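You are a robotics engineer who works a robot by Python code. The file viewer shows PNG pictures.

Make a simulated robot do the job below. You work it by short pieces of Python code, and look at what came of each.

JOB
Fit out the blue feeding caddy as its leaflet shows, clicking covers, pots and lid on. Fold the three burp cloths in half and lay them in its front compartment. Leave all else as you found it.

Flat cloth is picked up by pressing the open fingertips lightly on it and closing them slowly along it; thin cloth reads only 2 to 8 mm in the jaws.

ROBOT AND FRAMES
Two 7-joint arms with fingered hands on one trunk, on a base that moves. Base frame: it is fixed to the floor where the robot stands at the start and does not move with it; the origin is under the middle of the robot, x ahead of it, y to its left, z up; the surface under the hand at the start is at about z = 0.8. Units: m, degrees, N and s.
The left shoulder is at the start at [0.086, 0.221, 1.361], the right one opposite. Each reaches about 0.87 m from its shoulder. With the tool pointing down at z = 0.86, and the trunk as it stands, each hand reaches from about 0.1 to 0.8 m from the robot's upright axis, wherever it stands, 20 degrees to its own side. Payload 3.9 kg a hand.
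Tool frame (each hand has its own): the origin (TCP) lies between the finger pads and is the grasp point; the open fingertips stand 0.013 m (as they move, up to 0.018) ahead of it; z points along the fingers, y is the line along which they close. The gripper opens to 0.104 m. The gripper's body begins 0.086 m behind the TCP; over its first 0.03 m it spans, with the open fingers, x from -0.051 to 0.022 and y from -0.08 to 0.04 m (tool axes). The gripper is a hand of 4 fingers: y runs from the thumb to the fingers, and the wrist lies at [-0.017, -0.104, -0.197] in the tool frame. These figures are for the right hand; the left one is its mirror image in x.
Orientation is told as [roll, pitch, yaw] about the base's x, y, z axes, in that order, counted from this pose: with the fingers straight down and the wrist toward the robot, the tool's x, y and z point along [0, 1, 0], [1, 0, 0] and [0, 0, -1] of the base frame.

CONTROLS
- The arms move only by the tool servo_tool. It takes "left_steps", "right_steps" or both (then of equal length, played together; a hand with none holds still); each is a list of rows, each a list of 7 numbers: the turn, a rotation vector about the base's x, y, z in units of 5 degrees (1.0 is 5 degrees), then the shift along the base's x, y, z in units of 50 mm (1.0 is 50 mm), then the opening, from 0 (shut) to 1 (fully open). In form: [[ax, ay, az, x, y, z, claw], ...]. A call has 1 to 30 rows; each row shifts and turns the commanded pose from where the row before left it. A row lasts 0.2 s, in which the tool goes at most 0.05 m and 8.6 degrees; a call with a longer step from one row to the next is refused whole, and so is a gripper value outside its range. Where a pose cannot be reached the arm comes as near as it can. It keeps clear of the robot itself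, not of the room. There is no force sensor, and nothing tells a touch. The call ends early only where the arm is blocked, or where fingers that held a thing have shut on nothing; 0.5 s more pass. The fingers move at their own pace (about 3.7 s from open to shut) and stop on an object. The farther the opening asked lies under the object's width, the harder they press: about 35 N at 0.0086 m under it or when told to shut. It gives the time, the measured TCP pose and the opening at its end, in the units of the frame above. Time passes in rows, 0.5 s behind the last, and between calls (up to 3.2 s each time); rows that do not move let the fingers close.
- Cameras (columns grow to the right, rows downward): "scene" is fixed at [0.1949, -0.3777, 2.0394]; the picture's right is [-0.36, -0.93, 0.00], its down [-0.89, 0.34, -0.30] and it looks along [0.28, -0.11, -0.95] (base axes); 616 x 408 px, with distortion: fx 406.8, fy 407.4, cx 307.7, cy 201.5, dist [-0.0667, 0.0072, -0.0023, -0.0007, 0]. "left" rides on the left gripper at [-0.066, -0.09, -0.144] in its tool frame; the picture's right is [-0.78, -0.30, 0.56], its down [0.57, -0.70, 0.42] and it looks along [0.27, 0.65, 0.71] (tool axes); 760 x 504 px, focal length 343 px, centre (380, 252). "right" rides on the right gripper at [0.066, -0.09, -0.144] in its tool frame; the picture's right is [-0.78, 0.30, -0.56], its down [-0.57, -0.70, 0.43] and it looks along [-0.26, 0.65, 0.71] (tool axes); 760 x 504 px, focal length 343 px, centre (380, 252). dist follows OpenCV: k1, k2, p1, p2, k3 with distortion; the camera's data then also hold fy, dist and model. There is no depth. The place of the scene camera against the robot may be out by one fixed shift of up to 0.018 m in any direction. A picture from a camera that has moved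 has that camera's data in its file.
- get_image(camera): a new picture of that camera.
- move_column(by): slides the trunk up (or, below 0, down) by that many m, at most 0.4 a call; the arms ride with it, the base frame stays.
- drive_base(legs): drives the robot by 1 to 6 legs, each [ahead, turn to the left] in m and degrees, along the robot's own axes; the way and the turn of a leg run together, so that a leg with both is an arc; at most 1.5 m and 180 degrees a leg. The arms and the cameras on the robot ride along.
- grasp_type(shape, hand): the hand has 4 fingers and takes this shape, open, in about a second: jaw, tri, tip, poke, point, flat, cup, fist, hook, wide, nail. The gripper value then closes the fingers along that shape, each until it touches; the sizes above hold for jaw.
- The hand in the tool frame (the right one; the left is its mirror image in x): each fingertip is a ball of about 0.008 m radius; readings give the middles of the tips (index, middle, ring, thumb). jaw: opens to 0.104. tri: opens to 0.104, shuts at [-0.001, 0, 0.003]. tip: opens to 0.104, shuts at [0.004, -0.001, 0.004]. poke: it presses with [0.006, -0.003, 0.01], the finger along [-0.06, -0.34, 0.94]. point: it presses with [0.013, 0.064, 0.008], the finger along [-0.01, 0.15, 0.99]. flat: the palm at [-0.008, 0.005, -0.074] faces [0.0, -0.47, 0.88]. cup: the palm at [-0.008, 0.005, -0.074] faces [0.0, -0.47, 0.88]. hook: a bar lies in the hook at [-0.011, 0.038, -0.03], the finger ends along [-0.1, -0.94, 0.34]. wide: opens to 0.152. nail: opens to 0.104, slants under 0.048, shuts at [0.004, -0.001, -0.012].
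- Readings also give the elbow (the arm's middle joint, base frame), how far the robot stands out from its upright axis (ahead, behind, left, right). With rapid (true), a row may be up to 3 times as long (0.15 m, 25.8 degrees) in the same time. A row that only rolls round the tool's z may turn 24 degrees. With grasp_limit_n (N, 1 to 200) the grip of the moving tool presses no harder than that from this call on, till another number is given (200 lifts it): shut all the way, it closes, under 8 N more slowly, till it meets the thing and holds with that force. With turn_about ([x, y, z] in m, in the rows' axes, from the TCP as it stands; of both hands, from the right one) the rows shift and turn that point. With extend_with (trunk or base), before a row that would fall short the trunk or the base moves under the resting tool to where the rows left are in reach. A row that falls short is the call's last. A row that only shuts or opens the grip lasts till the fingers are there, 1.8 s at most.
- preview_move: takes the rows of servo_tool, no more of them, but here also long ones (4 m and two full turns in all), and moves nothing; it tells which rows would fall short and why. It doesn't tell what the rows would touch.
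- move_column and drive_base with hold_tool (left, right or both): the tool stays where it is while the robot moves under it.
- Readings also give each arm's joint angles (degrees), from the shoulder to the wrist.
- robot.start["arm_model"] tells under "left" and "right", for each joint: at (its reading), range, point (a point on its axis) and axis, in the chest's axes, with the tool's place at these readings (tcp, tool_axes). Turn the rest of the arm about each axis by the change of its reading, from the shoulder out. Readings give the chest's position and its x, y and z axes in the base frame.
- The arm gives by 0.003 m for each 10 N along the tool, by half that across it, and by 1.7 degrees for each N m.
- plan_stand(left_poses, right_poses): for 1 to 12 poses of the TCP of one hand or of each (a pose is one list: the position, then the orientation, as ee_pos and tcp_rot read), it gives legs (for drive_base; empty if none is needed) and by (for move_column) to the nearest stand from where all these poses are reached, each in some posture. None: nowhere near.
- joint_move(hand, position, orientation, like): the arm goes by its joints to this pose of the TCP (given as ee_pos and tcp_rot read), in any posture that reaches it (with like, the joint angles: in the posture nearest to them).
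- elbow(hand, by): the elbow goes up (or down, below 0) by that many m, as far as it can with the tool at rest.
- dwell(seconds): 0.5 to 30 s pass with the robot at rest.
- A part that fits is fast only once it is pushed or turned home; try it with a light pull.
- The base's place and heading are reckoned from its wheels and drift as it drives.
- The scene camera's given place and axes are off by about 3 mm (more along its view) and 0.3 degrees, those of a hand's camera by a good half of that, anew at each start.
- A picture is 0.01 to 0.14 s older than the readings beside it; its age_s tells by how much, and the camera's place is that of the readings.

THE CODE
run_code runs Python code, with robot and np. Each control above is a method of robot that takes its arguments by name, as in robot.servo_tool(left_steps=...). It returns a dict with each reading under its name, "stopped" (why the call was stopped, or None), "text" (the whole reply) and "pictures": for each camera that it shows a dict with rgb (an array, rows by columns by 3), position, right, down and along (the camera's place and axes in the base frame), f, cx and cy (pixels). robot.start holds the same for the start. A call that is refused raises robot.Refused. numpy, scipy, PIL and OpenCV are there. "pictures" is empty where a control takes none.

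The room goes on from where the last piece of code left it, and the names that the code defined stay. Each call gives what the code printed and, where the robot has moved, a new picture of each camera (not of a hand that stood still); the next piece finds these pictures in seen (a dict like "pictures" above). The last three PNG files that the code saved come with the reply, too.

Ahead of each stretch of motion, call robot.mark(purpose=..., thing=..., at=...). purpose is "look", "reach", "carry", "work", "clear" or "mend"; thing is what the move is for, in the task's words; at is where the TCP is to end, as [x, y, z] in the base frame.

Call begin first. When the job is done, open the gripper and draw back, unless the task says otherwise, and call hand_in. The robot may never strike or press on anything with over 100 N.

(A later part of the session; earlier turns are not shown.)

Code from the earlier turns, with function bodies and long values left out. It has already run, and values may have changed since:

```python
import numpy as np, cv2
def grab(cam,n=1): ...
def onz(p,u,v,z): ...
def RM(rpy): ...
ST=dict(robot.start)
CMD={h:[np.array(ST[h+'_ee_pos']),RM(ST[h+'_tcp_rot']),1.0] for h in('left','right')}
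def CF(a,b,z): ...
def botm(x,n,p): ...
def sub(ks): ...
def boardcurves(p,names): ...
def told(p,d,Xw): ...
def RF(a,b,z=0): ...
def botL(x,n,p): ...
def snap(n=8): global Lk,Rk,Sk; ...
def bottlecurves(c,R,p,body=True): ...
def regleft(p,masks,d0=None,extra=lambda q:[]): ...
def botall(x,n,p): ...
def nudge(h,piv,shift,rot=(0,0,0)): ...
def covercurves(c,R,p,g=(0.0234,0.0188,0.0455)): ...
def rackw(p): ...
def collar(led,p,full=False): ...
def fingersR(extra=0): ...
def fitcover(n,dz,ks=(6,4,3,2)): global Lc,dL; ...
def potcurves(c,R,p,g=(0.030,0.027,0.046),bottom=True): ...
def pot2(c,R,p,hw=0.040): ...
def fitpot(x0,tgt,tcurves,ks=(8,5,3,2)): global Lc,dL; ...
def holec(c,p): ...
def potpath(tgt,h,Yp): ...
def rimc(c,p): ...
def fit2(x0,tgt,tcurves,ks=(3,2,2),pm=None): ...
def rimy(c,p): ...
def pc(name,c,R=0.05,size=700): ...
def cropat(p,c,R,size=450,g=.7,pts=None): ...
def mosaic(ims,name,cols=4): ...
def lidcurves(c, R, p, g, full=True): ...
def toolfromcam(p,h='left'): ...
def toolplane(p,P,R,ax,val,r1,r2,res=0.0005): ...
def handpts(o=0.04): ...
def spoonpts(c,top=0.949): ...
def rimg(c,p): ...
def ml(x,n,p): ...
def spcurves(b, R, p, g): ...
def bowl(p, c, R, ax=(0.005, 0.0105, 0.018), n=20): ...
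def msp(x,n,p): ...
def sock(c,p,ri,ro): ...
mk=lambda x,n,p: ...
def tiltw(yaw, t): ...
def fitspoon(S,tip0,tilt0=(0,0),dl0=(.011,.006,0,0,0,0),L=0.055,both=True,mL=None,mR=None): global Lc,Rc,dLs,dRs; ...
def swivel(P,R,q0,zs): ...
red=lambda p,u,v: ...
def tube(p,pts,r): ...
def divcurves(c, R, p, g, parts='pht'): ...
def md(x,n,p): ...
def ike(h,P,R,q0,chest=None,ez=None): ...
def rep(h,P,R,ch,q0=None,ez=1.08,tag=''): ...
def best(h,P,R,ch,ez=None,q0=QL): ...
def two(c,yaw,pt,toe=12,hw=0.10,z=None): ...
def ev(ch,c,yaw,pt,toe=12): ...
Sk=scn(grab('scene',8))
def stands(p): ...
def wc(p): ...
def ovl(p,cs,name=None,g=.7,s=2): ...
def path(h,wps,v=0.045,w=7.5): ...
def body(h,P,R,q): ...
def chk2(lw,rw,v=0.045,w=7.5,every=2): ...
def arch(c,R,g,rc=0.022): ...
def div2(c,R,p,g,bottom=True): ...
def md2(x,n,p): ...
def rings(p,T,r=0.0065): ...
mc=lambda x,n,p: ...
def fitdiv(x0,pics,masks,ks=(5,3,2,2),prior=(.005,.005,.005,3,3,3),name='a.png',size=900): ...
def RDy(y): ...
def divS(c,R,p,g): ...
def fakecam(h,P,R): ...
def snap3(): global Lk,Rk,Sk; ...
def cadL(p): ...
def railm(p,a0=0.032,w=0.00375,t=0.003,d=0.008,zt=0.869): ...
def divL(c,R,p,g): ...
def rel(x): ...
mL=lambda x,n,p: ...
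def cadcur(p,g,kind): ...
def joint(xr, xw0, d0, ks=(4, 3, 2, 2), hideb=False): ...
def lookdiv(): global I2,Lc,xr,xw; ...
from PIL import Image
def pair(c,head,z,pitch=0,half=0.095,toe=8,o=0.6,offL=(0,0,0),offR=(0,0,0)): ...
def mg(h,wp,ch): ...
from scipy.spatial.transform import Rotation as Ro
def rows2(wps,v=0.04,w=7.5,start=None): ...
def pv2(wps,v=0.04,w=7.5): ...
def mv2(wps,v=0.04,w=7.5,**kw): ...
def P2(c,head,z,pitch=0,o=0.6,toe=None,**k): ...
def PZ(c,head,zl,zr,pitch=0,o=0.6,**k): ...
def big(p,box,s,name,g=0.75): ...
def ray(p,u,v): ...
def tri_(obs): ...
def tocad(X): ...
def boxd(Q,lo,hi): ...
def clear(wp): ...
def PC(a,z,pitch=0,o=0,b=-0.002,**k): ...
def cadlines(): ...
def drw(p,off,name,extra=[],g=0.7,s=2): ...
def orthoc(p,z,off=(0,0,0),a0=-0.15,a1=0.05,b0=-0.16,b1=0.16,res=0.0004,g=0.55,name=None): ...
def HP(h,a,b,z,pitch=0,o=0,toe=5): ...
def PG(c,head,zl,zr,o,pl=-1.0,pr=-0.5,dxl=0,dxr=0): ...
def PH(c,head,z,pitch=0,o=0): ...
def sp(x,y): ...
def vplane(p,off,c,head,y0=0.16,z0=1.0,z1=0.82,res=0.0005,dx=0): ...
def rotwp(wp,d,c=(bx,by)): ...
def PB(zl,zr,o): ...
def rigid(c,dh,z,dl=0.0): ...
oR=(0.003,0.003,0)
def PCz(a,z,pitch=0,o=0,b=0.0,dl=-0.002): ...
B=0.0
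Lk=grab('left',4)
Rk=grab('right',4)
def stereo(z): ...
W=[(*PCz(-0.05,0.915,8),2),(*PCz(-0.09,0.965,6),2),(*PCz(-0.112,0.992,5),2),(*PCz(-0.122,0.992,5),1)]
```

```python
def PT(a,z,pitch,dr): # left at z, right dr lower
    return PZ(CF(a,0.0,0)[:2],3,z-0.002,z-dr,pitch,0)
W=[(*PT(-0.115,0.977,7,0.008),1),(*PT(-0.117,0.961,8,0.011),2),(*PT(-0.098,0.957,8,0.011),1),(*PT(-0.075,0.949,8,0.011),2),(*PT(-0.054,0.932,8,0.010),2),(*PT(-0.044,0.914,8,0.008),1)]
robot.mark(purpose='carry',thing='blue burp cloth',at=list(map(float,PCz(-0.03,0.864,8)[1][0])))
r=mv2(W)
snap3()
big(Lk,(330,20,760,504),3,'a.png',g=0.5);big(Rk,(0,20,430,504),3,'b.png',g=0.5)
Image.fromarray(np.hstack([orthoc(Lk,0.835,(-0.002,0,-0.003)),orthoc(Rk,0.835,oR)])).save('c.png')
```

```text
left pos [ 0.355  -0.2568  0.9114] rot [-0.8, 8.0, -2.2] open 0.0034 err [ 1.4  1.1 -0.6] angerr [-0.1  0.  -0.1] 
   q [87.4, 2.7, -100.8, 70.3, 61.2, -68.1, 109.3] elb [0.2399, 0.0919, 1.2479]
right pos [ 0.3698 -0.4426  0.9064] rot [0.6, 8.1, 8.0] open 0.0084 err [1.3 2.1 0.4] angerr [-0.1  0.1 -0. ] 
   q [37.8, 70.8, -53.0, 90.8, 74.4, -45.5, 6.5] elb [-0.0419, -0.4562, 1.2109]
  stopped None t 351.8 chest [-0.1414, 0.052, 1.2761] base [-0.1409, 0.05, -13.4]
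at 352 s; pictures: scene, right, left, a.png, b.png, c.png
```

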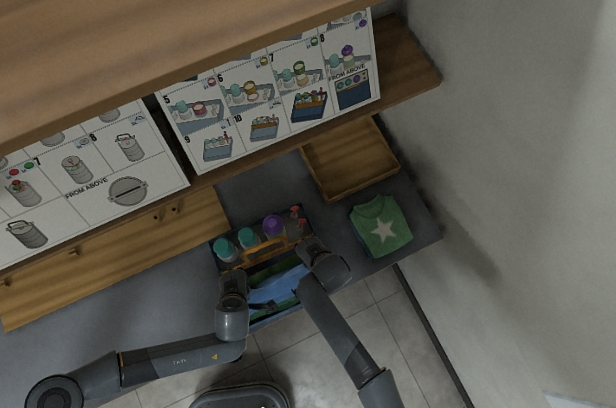

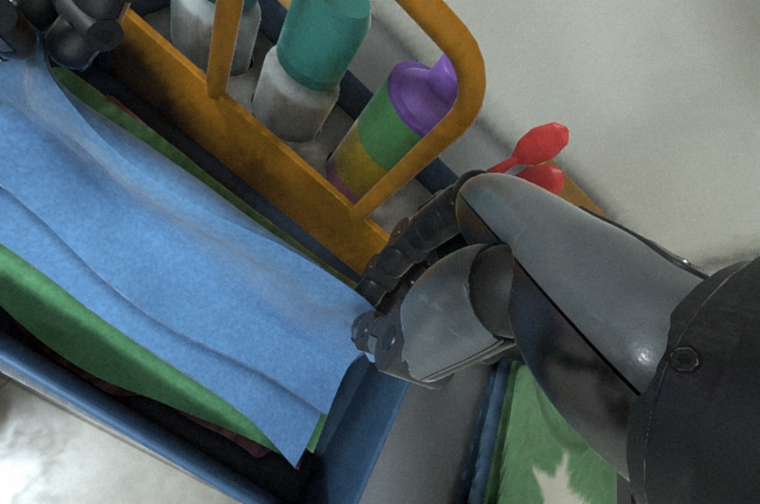

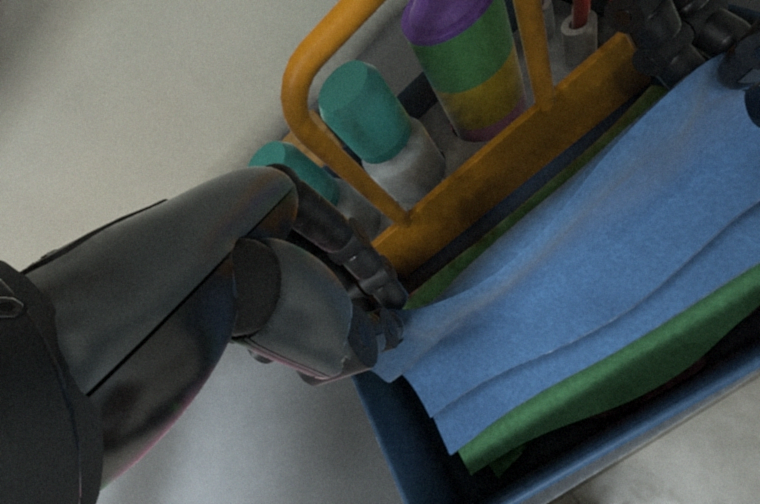

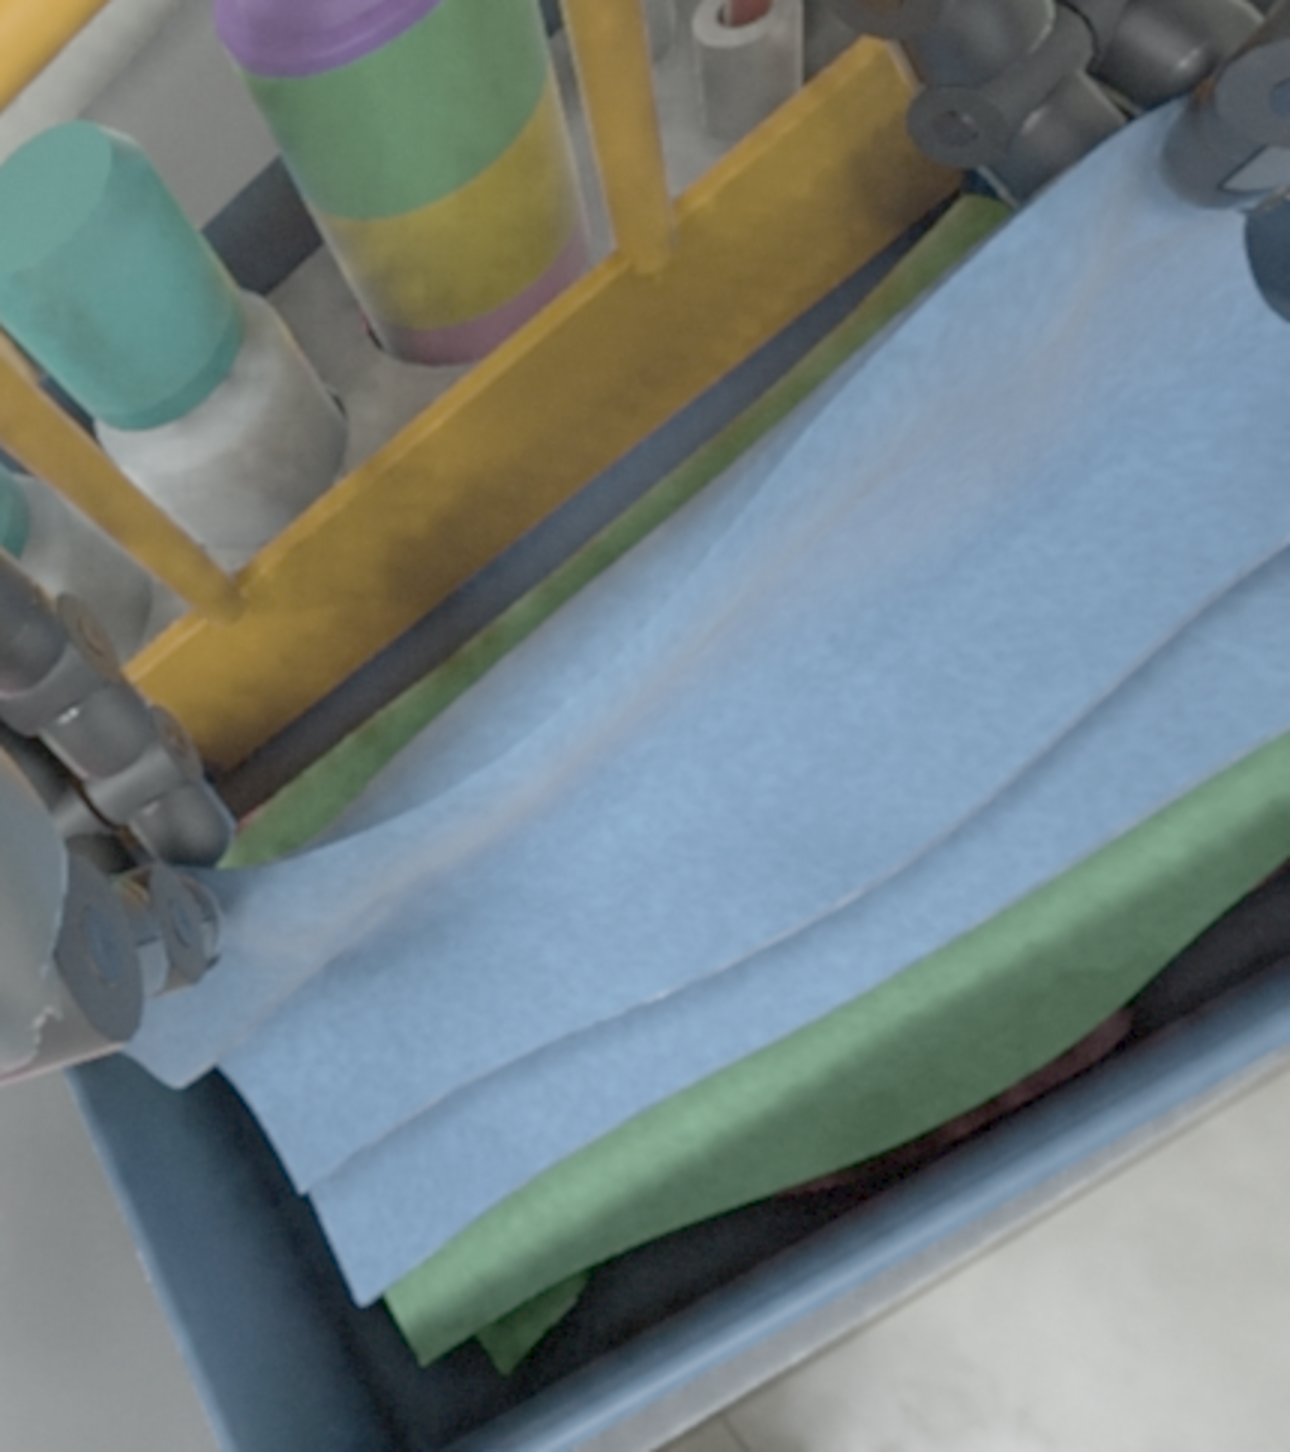

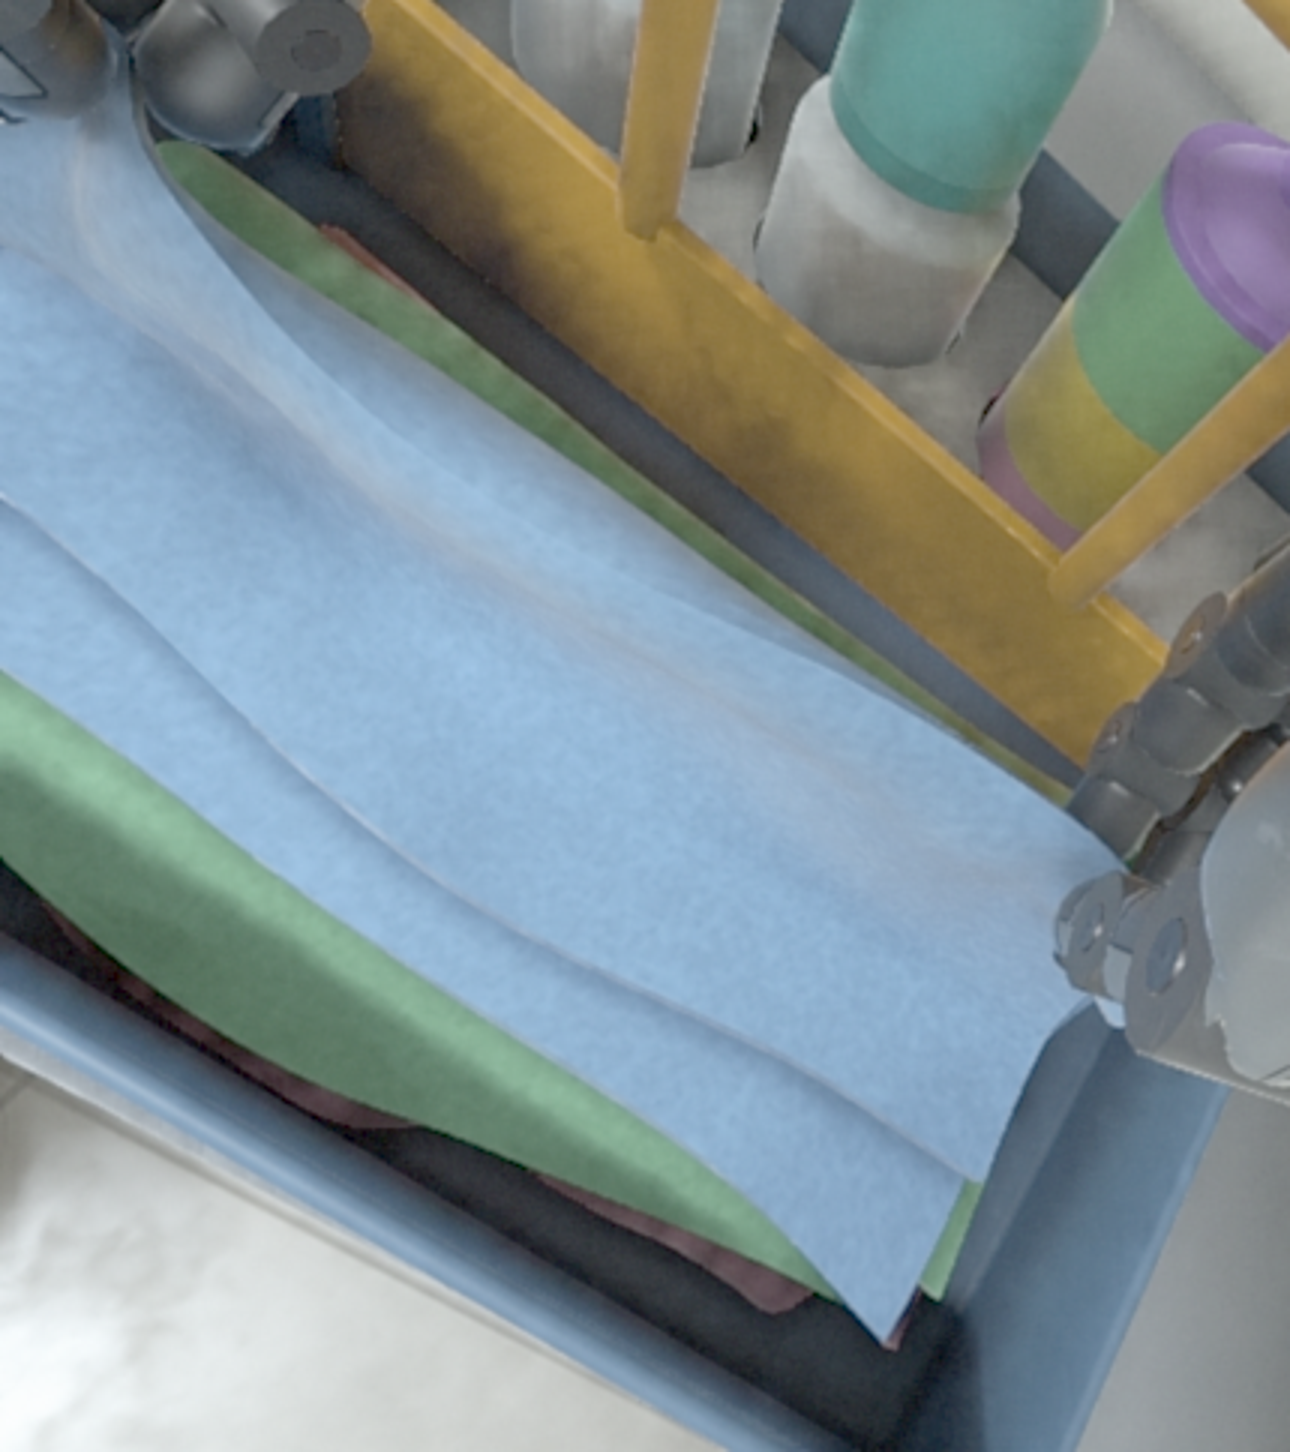

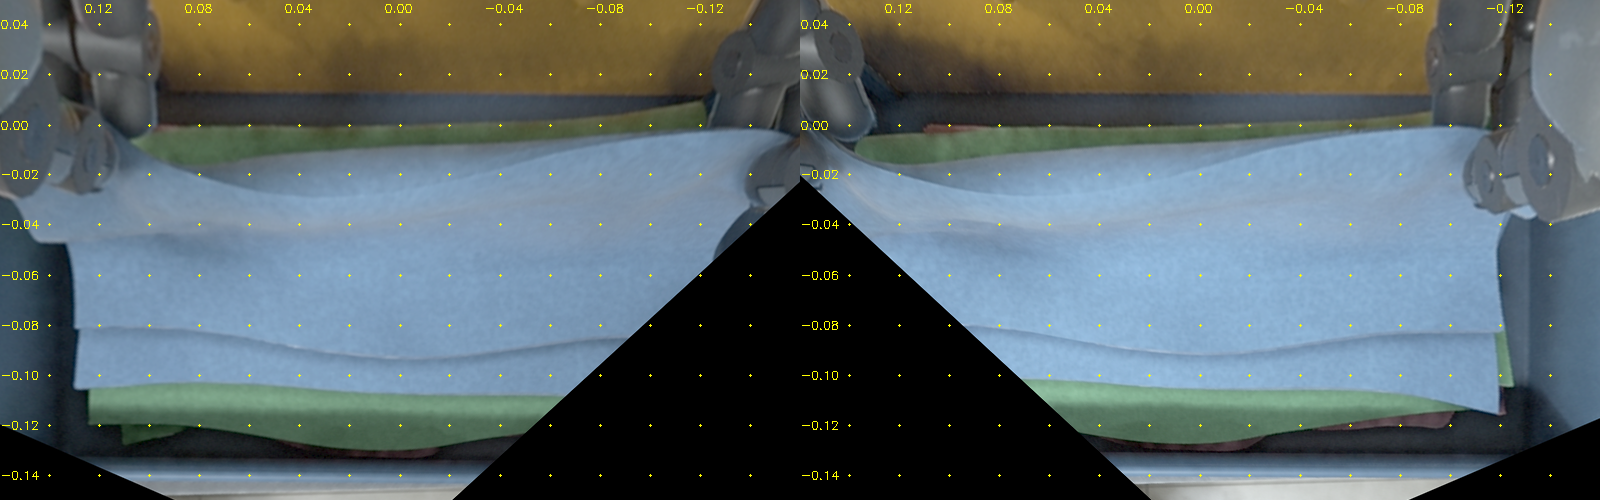

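```python
oLz=(-0.002,0,-0.003)
try:
    Lf=fakecam('left',np.array([0.2764,-0.2603,0.9901]),RM([-0.4,5.3,-2.1]));Rf=fakecam('right',np.array([0.2912,-0.4469,0.9929]),RM([0.3,5.3,8.0]))
    for nm,a,b in (('right corner',(749,143),(338,374)),('mid',(577,290),(167,288)),('left corner',(437,388),(3,162))):
        X,e=tri_([(Lf,a,oLz),(Rf,b,oR)]);print('hanging',nm,tocad(X).round(3),e)
except Exception as e: print('err',e)
# now
def L3(x,y): return (330+x/3-.33,20+y/3-.33)
def R3(x,y): return (x/3-.33,20+y/3-.33)
for z in (0.83,0.84,0.85):
    print(z,'TL',tocad(onz(Lk,*L3(303,1192),z-0.003)-np.array(oLz)).round(3),'BL',tocad(onz(Lk,*L3(362,1305),z-0.003)-np.array(oLz)).round(3),'TR',tocad(onz(Rk,*R3(985,1183),z)-np.array(oR)).round(3),'BR',tocad(onz(Rk,*R3(888,1345),z)-np.array(oR)).round(3))
def stereo(z): return np.hstack([orthoc(Lk,z,oLz,a0=-0.135,a1=-0.07,b0=-0.08,b1=0.10,res=0.00025),orthoc(Rk,z,oR,a0=-0.135,a1=-0.07,b0=-0.08,b1=0.10,res=0.00025)])
ims=[]
for z in (0.825,0.835,0.845,0.855):
    s=stereo(z);w=s.shape[1]//2;ims.append(np.dstack([s[:,:w,2],s[:,w:2*w,2],s[:,w:2*w,2]]))
Image.fromarray(np.vstack(ims)).resize((1080,1560)).save('a.png')
```

```text
hanging right corner [[-0.009  0.334  1.058]] [0.0801, 0.0801]
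hanging mid [[0.1   0.413 1.006]] [0.0476, 0.0476]
hanging left corner [[0.145 0.525 1.045]] [0.0261, 0.0261]
0.83 TL [[-0.08   0.131  0.83 ]] BL [[-0.105  0.132  0.83 ]] TR [[-0.081 -0.124  0.83 ]] BR [[-0.115 -0.122  0.83 ]]
0.84 TL [[-0.082  0.128  0.84 ]] BL [[-0.106  0.128  0.84 ]] TR [[-0.082 -0.12   0.84 ]] BR [[-0.115 -0.118  0.84 ]]
0.85 TL [[-0.084  0.124  0.85 ]] BL [[-0.106  0.124  0.85 ]] TR [[-0.084 -0.116  0.85 ]] BR [[-0.116 -0.115  0.85 ]]
at 352 s; pictures: a.png
```

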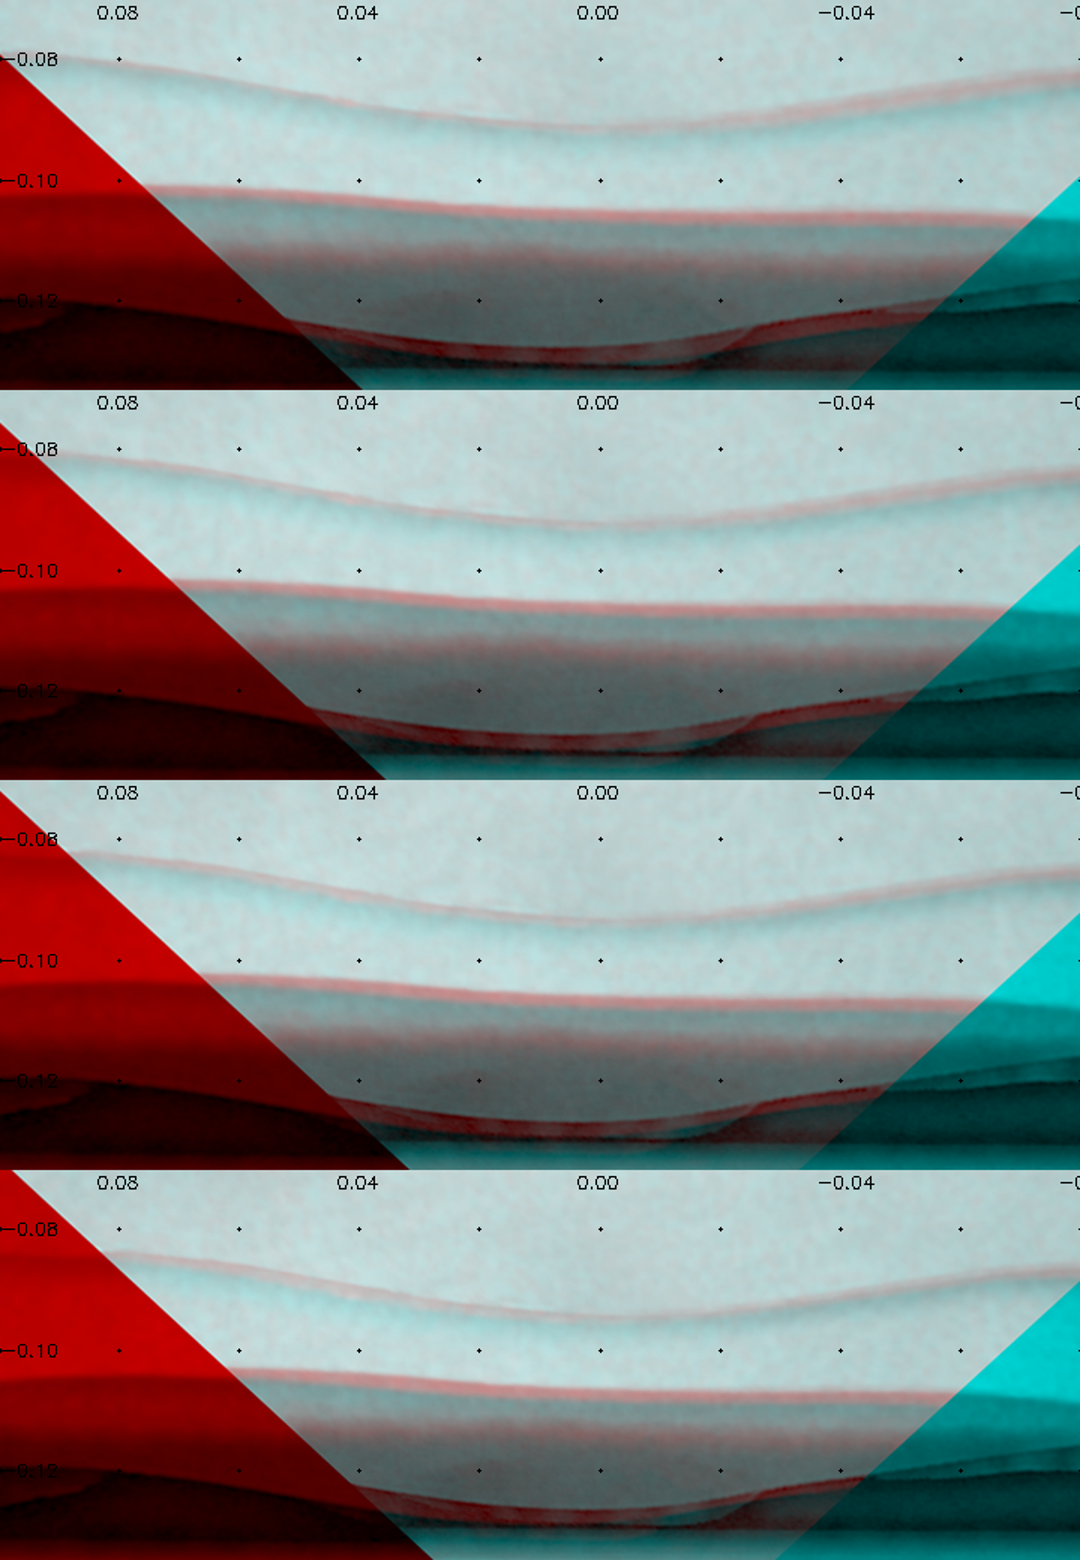

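```python
R0=np.array([[0,1,0],[1,0,0],[0,0,-1.]])
def Rrpy(r): return Ro.from_euler('xyz',r,degrees=True).as_matrix()@R0
def camat(h,p,P,rpy):
    Pn=np.array(ST[h+'_ee_pos']);Rn=Rrpy(ST[h+'_tcp_rot']);R=Rrpy(rpy)@Rn.T
    q=dict(p);q['position']=np.array(P)+R@(np.array(p['position'])-Pn)
    for k in('right','down','along'): q[k]=R@np.array(p[k])
    return q
Lf=camat('left',Lk,[0.2764,-0.2603,0.9901],[-0.4,5.3,-2.1]);Rf=camat('right',Rk,[0.2912,-0.4469,0.9929],[0.3,5.3,8.0])
for nm,a,b in (('right corner',(749,143),(338,374)),('mid',(577,290),(167,288)),('left corner',(437,388),(3,162))):
    X,e=tri_([(Lf,a,oLz),(Rf,b,oR)]);print('hanging',nm,tocad(X).round(3),e)
print(tocad(np.array([0.2764,-0.2603,0.9901])-oLz),tocad(np.array([0.2912,-0.4469,0.9929])-oR))
print(tocad(np.array(ST['left_ee_pos'])-oLz),tocad(np.array(ST['right_ee_pos'])-oR))
```

```text
hanging right corner [[-0.128 -0.122  0.902]] [0.0012, 0.0012]
hanging mid [[-0.143  0.005  0.901]] [0.0022, 0.0022]
hanging left corner [[-0.136  0.125  0.885]] [0.0001, 0.0001]
[[-0.1212  0.0967  0.9931]] [[-0.1213 -0.0932  0.9929]]
[[-0.0425  0.0961  0.9144]] [[-0.0426 -0.093   0.9064]]
at 352 s; pictures: none, as the robot has not moved
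```

```python
def PW(al,zl,ar,zr,pitch=8,o=0): # world heights; left told is 3 mm low
    l=HP('left',al-0.0013,0.095-0.001,zl-0.0025,pitch,o);r_=HP('right',ar-0.0013,-0.095,zr-0.0004,pitch,o)
    return l,r_
print([np.round(t[0]-CMD[h][0],4) for t,h in zip(PW(-0.0425,0.9144,-0.0426,0.9064),('left','right'))])
W=[(*PW(-0.065,0.94,-0.065,0.927),2),(*PW(-0.085,0.953,-0.087,0.937),1),(*PW(-0.094,0.953,-0.1,0.937),1)]
robot.mark(purpose='work',thing='blue burp cloth (even its edges)',at=list(map(float,W[-1][1][0])))
r=mv2(W)
snap3()
big(Lk,(330,20,760,504),3,'a.png',g=0.5);big(Rk,(0,20,430,504),3,'b.png',g=0.5)
Image.fromarray(np.hstack([orthoc(Lk,0.838,oLz),orthoc(Rk,0.838,oR)])).save('c.png')
```

```text
[array([ 0.0003, -0.001 , -0.0001]), array([ 0.0001,  0.    , -0.    ])]
left pos [ 0.3041 -0.2606  0.9504] rot [-0.8, 7.8, -2.2] open 0.0034 err [ 1.7  1.  -0.1] angerr [-0.1 -0.2 -0.1] 
   q [91.8, 5.2, -97.7, 82.2, 62.2, -74.9, 116.0] elb [0.246, 0.095, 1.2739]
right pos [ 0.3125 -0.4459  0.9364] rot [0.5, 7.9, 7.9] open 0.0084 err [ 1.2  1.8 -0.2] angerr [-0.2 -0.1 -0.1] 
   q [30.4, 84.3, -49.2, 105.3, 77.0, -42.4, 10.1] elb [-0.0962, -0.471, 1.255]
  stopped None t 353.2 chest [-0.1413, 0.0518, 1.2761] base [-0.1409, 0.05, -13.4]
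at 354 s; pictures: scene, right, left, a.png, b.png, c.png
```

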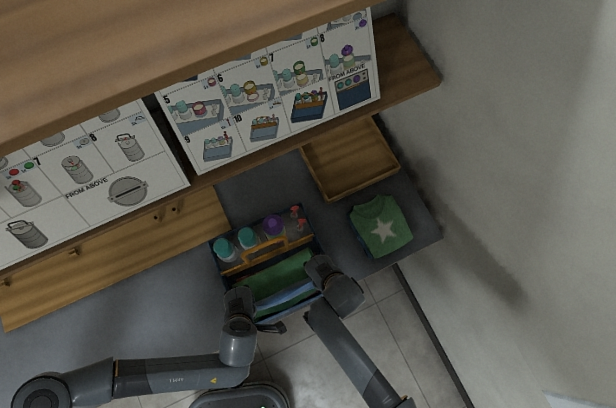

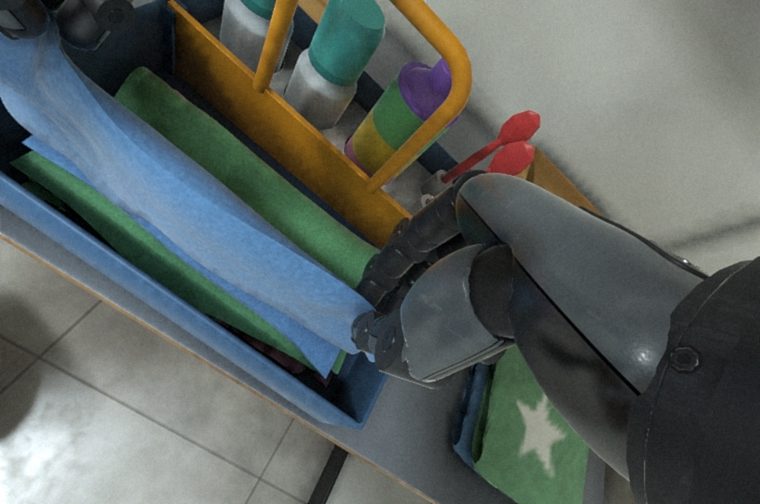

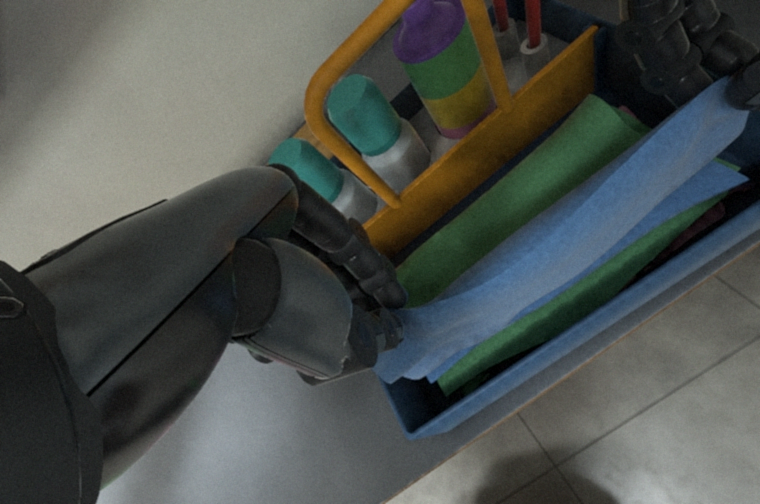

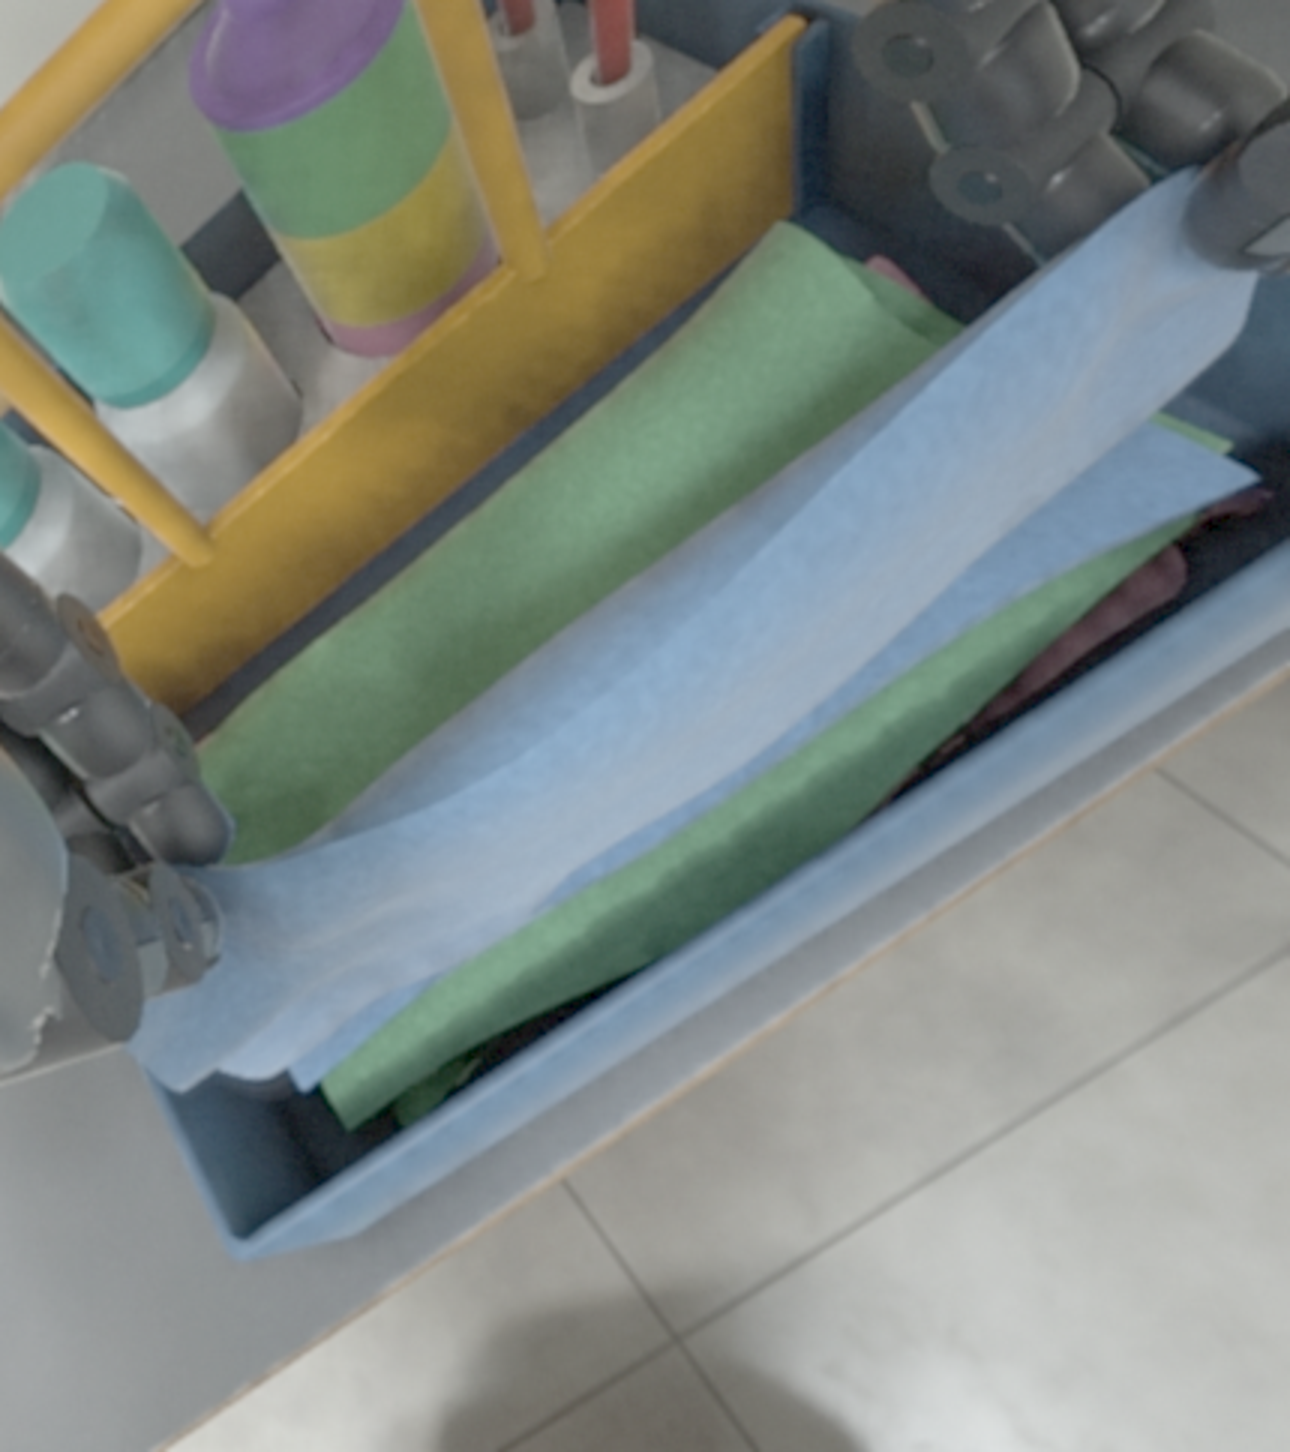

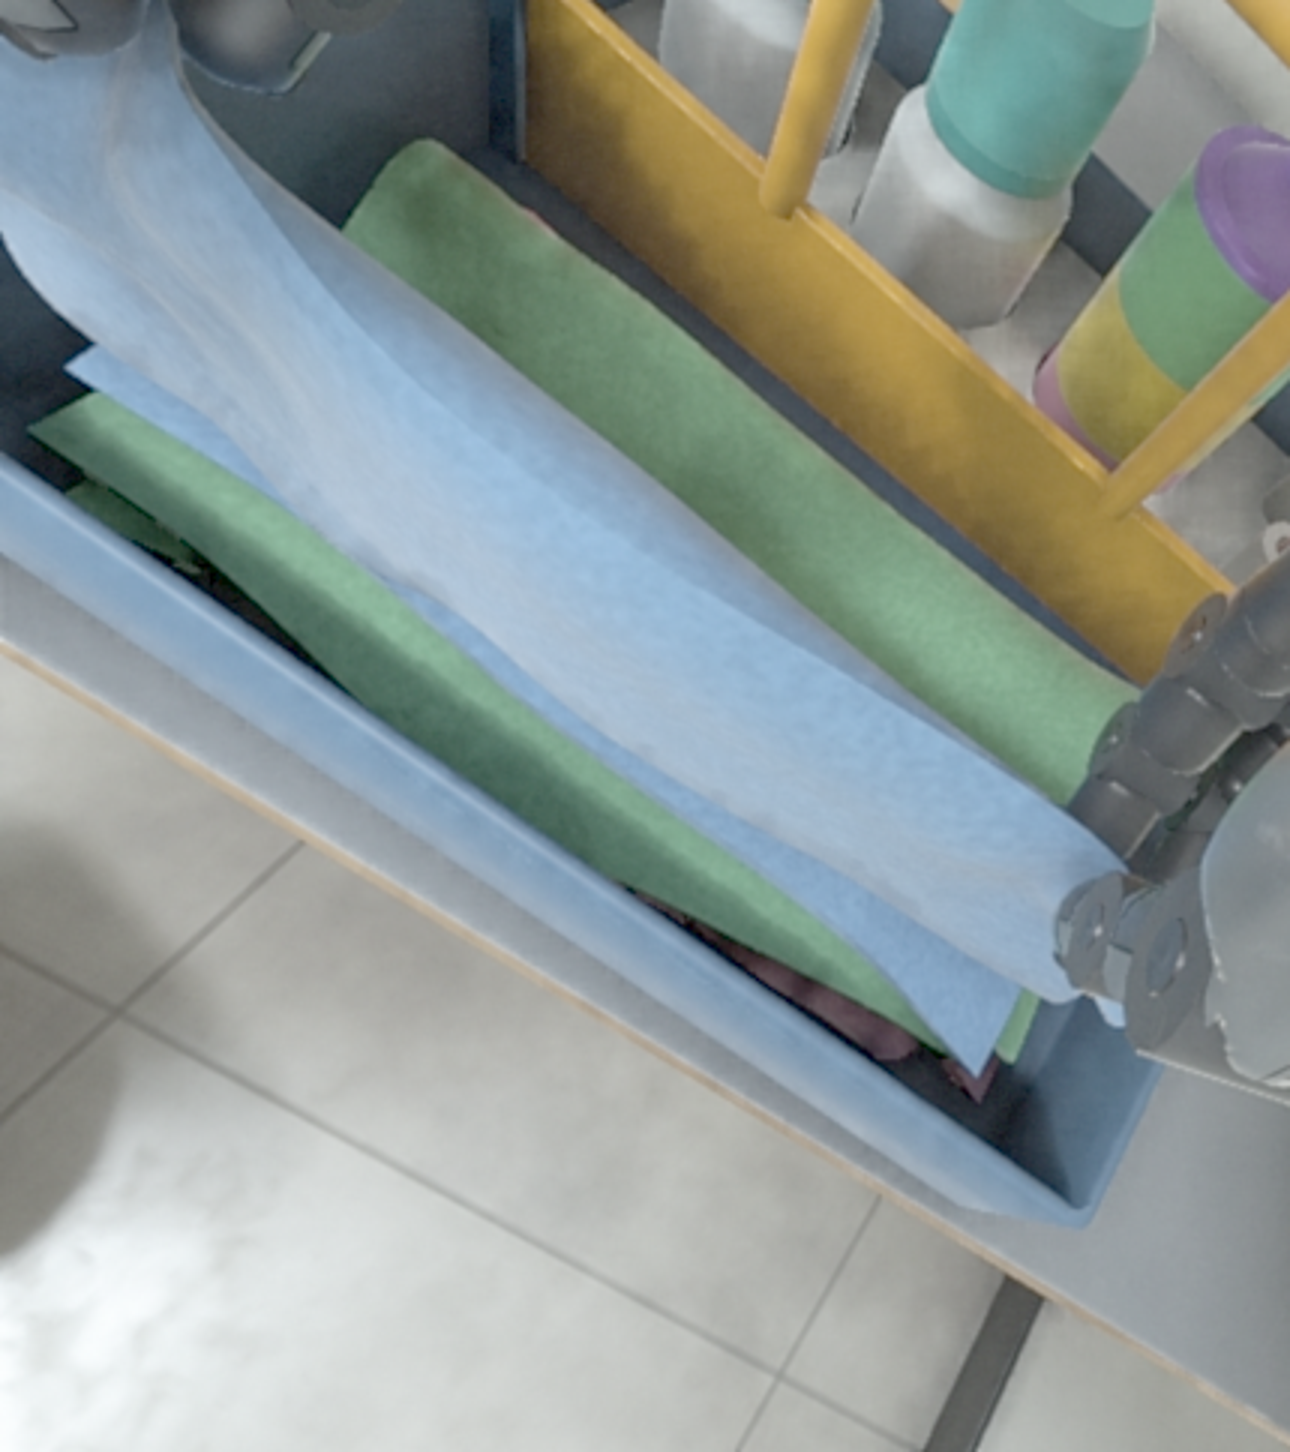

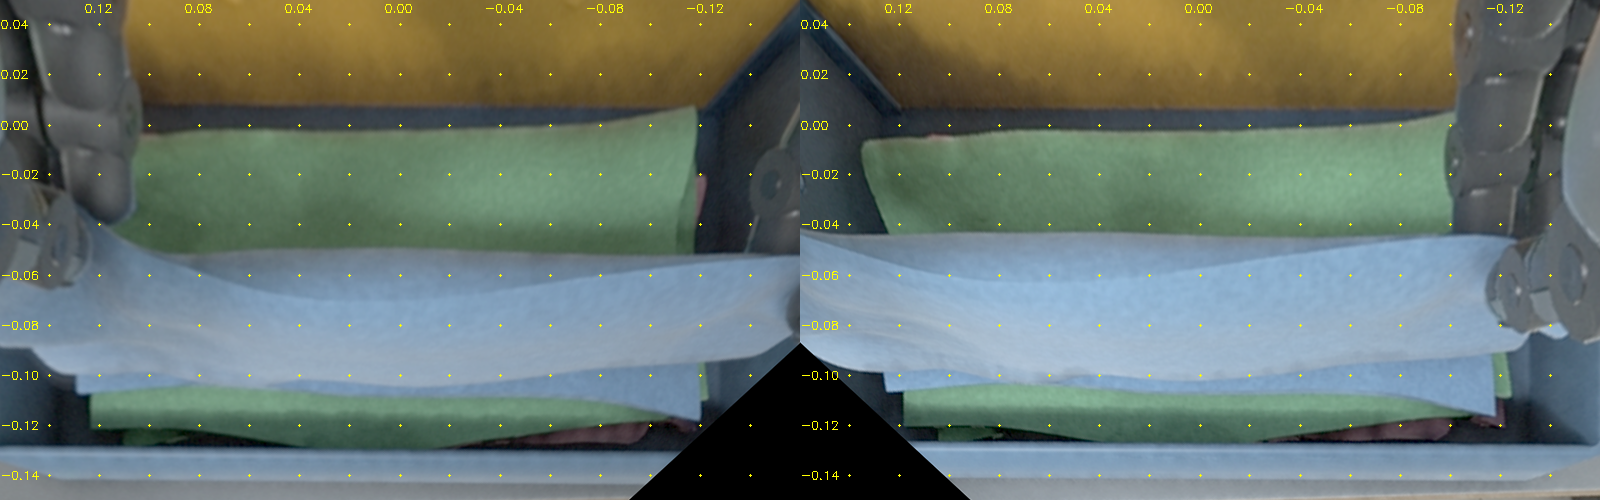

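```python
for nm,a,b in (('blue BR',L3(1260,478),R3(978,1075)),('blue BL',L3(305,1092),R3(66,370)),('green TL',L3(352,1128),R3(28,430)),('green R',L3(1231,445),R3(1015,1062)),('pink BR',L3(1272,495),R3(980,1100))):
    X,e=tri_([(Lk,a,oLz),(Rk,b,oR)]);print(nm,tocad(X).round(3),e)
big(Sk,(215,235,355,345),9,'c.png',g=0.6)
```

```text
blue BR [[-0.119 -0.115  0.847]] [0.001, 0.001]
blue BL [[-0.104  0.133  0.825]] [0.0007, 0.0007]
green TL [[-0.118  0.127  0.824]] [0.0008, 0.0008]
green R [[-0.107 -0.127  0.832]] [0.0009, 0.0009]
pink BR [[-0.119 -0.126  0.825]] [0.0013, 0.0013]
at 354 s; pictures: c.png
```

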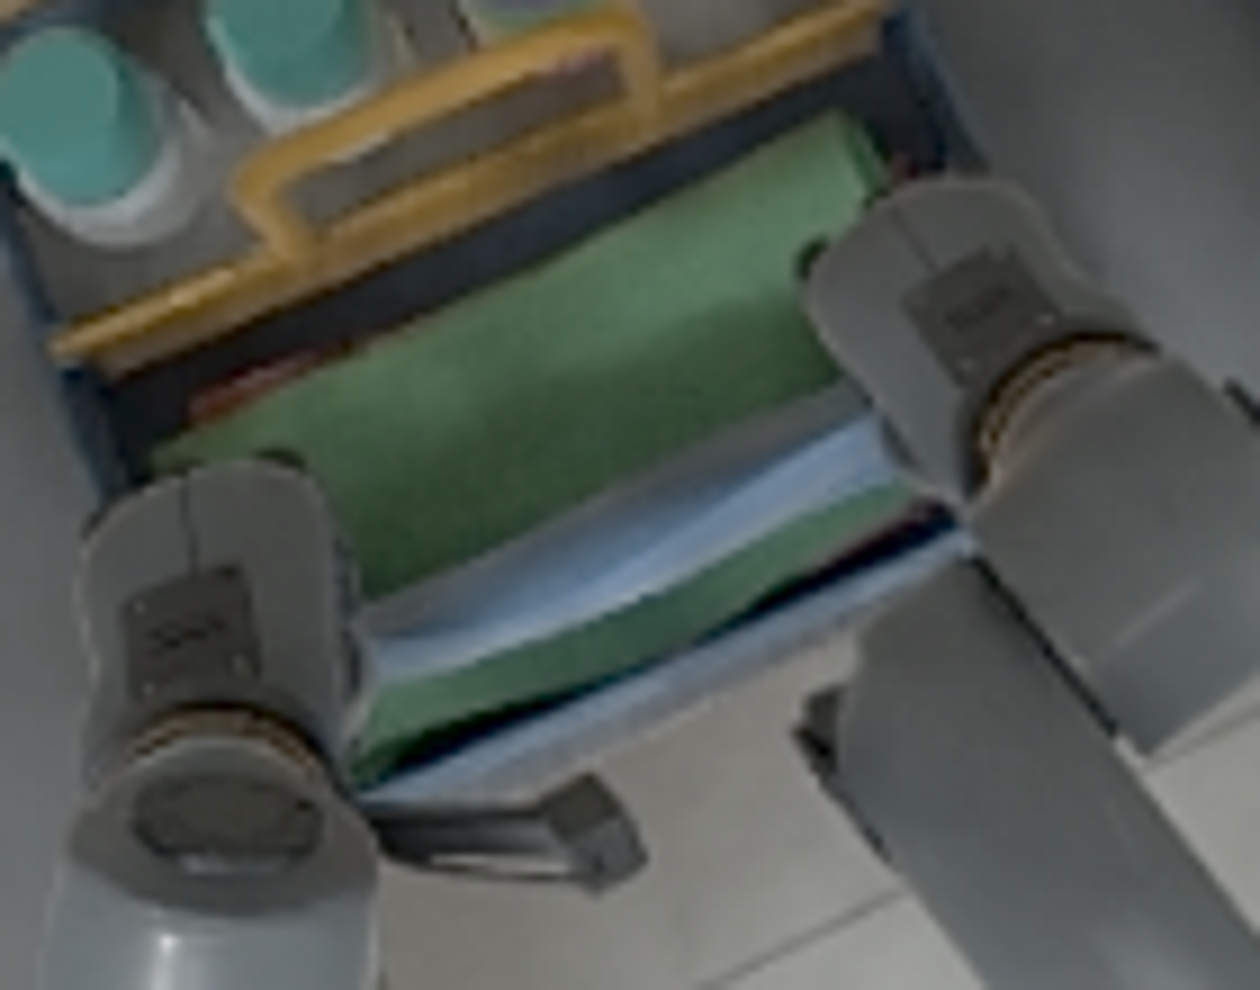

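```python
r=mv2([(*PW(-0.109,0.956,-0.118,0.946),2)])
snap3()
big(Lk,(330,20,760,504),3,'a.png',g=0.5);big(Rk,(0,20,430,504),3,'b.png',g=0.5)
Image.fromarray(np.hstack([orthoc(Lk,0.845,oLz),orthoc(Rk,0.845,oR)])).save('c.png')
```

```text
left pos [ 0.2882 -0.261   0.9532] rot [-0.8, 7.9, -2.2] open 0.0034 err [ 0.8  1.4 -0.3] angerr [-0.1 -0.1 -0.1] 
   q [92.0, 5.0, -97.1, 84.4, 62.0, -76.5, 117.9] elb [0.2451, 0.0941, 1.276]
right pos [ 0.294  -0.4468  0.9455] rot [0.5, 8.0, 8.0] open 0.0084 err [ 0.7  1.8 -0.1] angerr [-0.2  0.  -0. ] 
   q [28.1, 88.9, -48.1, 109.2, 78.6, -40.8, 10.6] elb [-0.1121, -0.4731, 1.272]
  stopped None t 354.4 chest [-0.1415, 0.052, 1.2761] base [-0.1409, 0.05, -13.4]
at 356 s; pictures: scene, right, left, a.png, b.png, c.png
```

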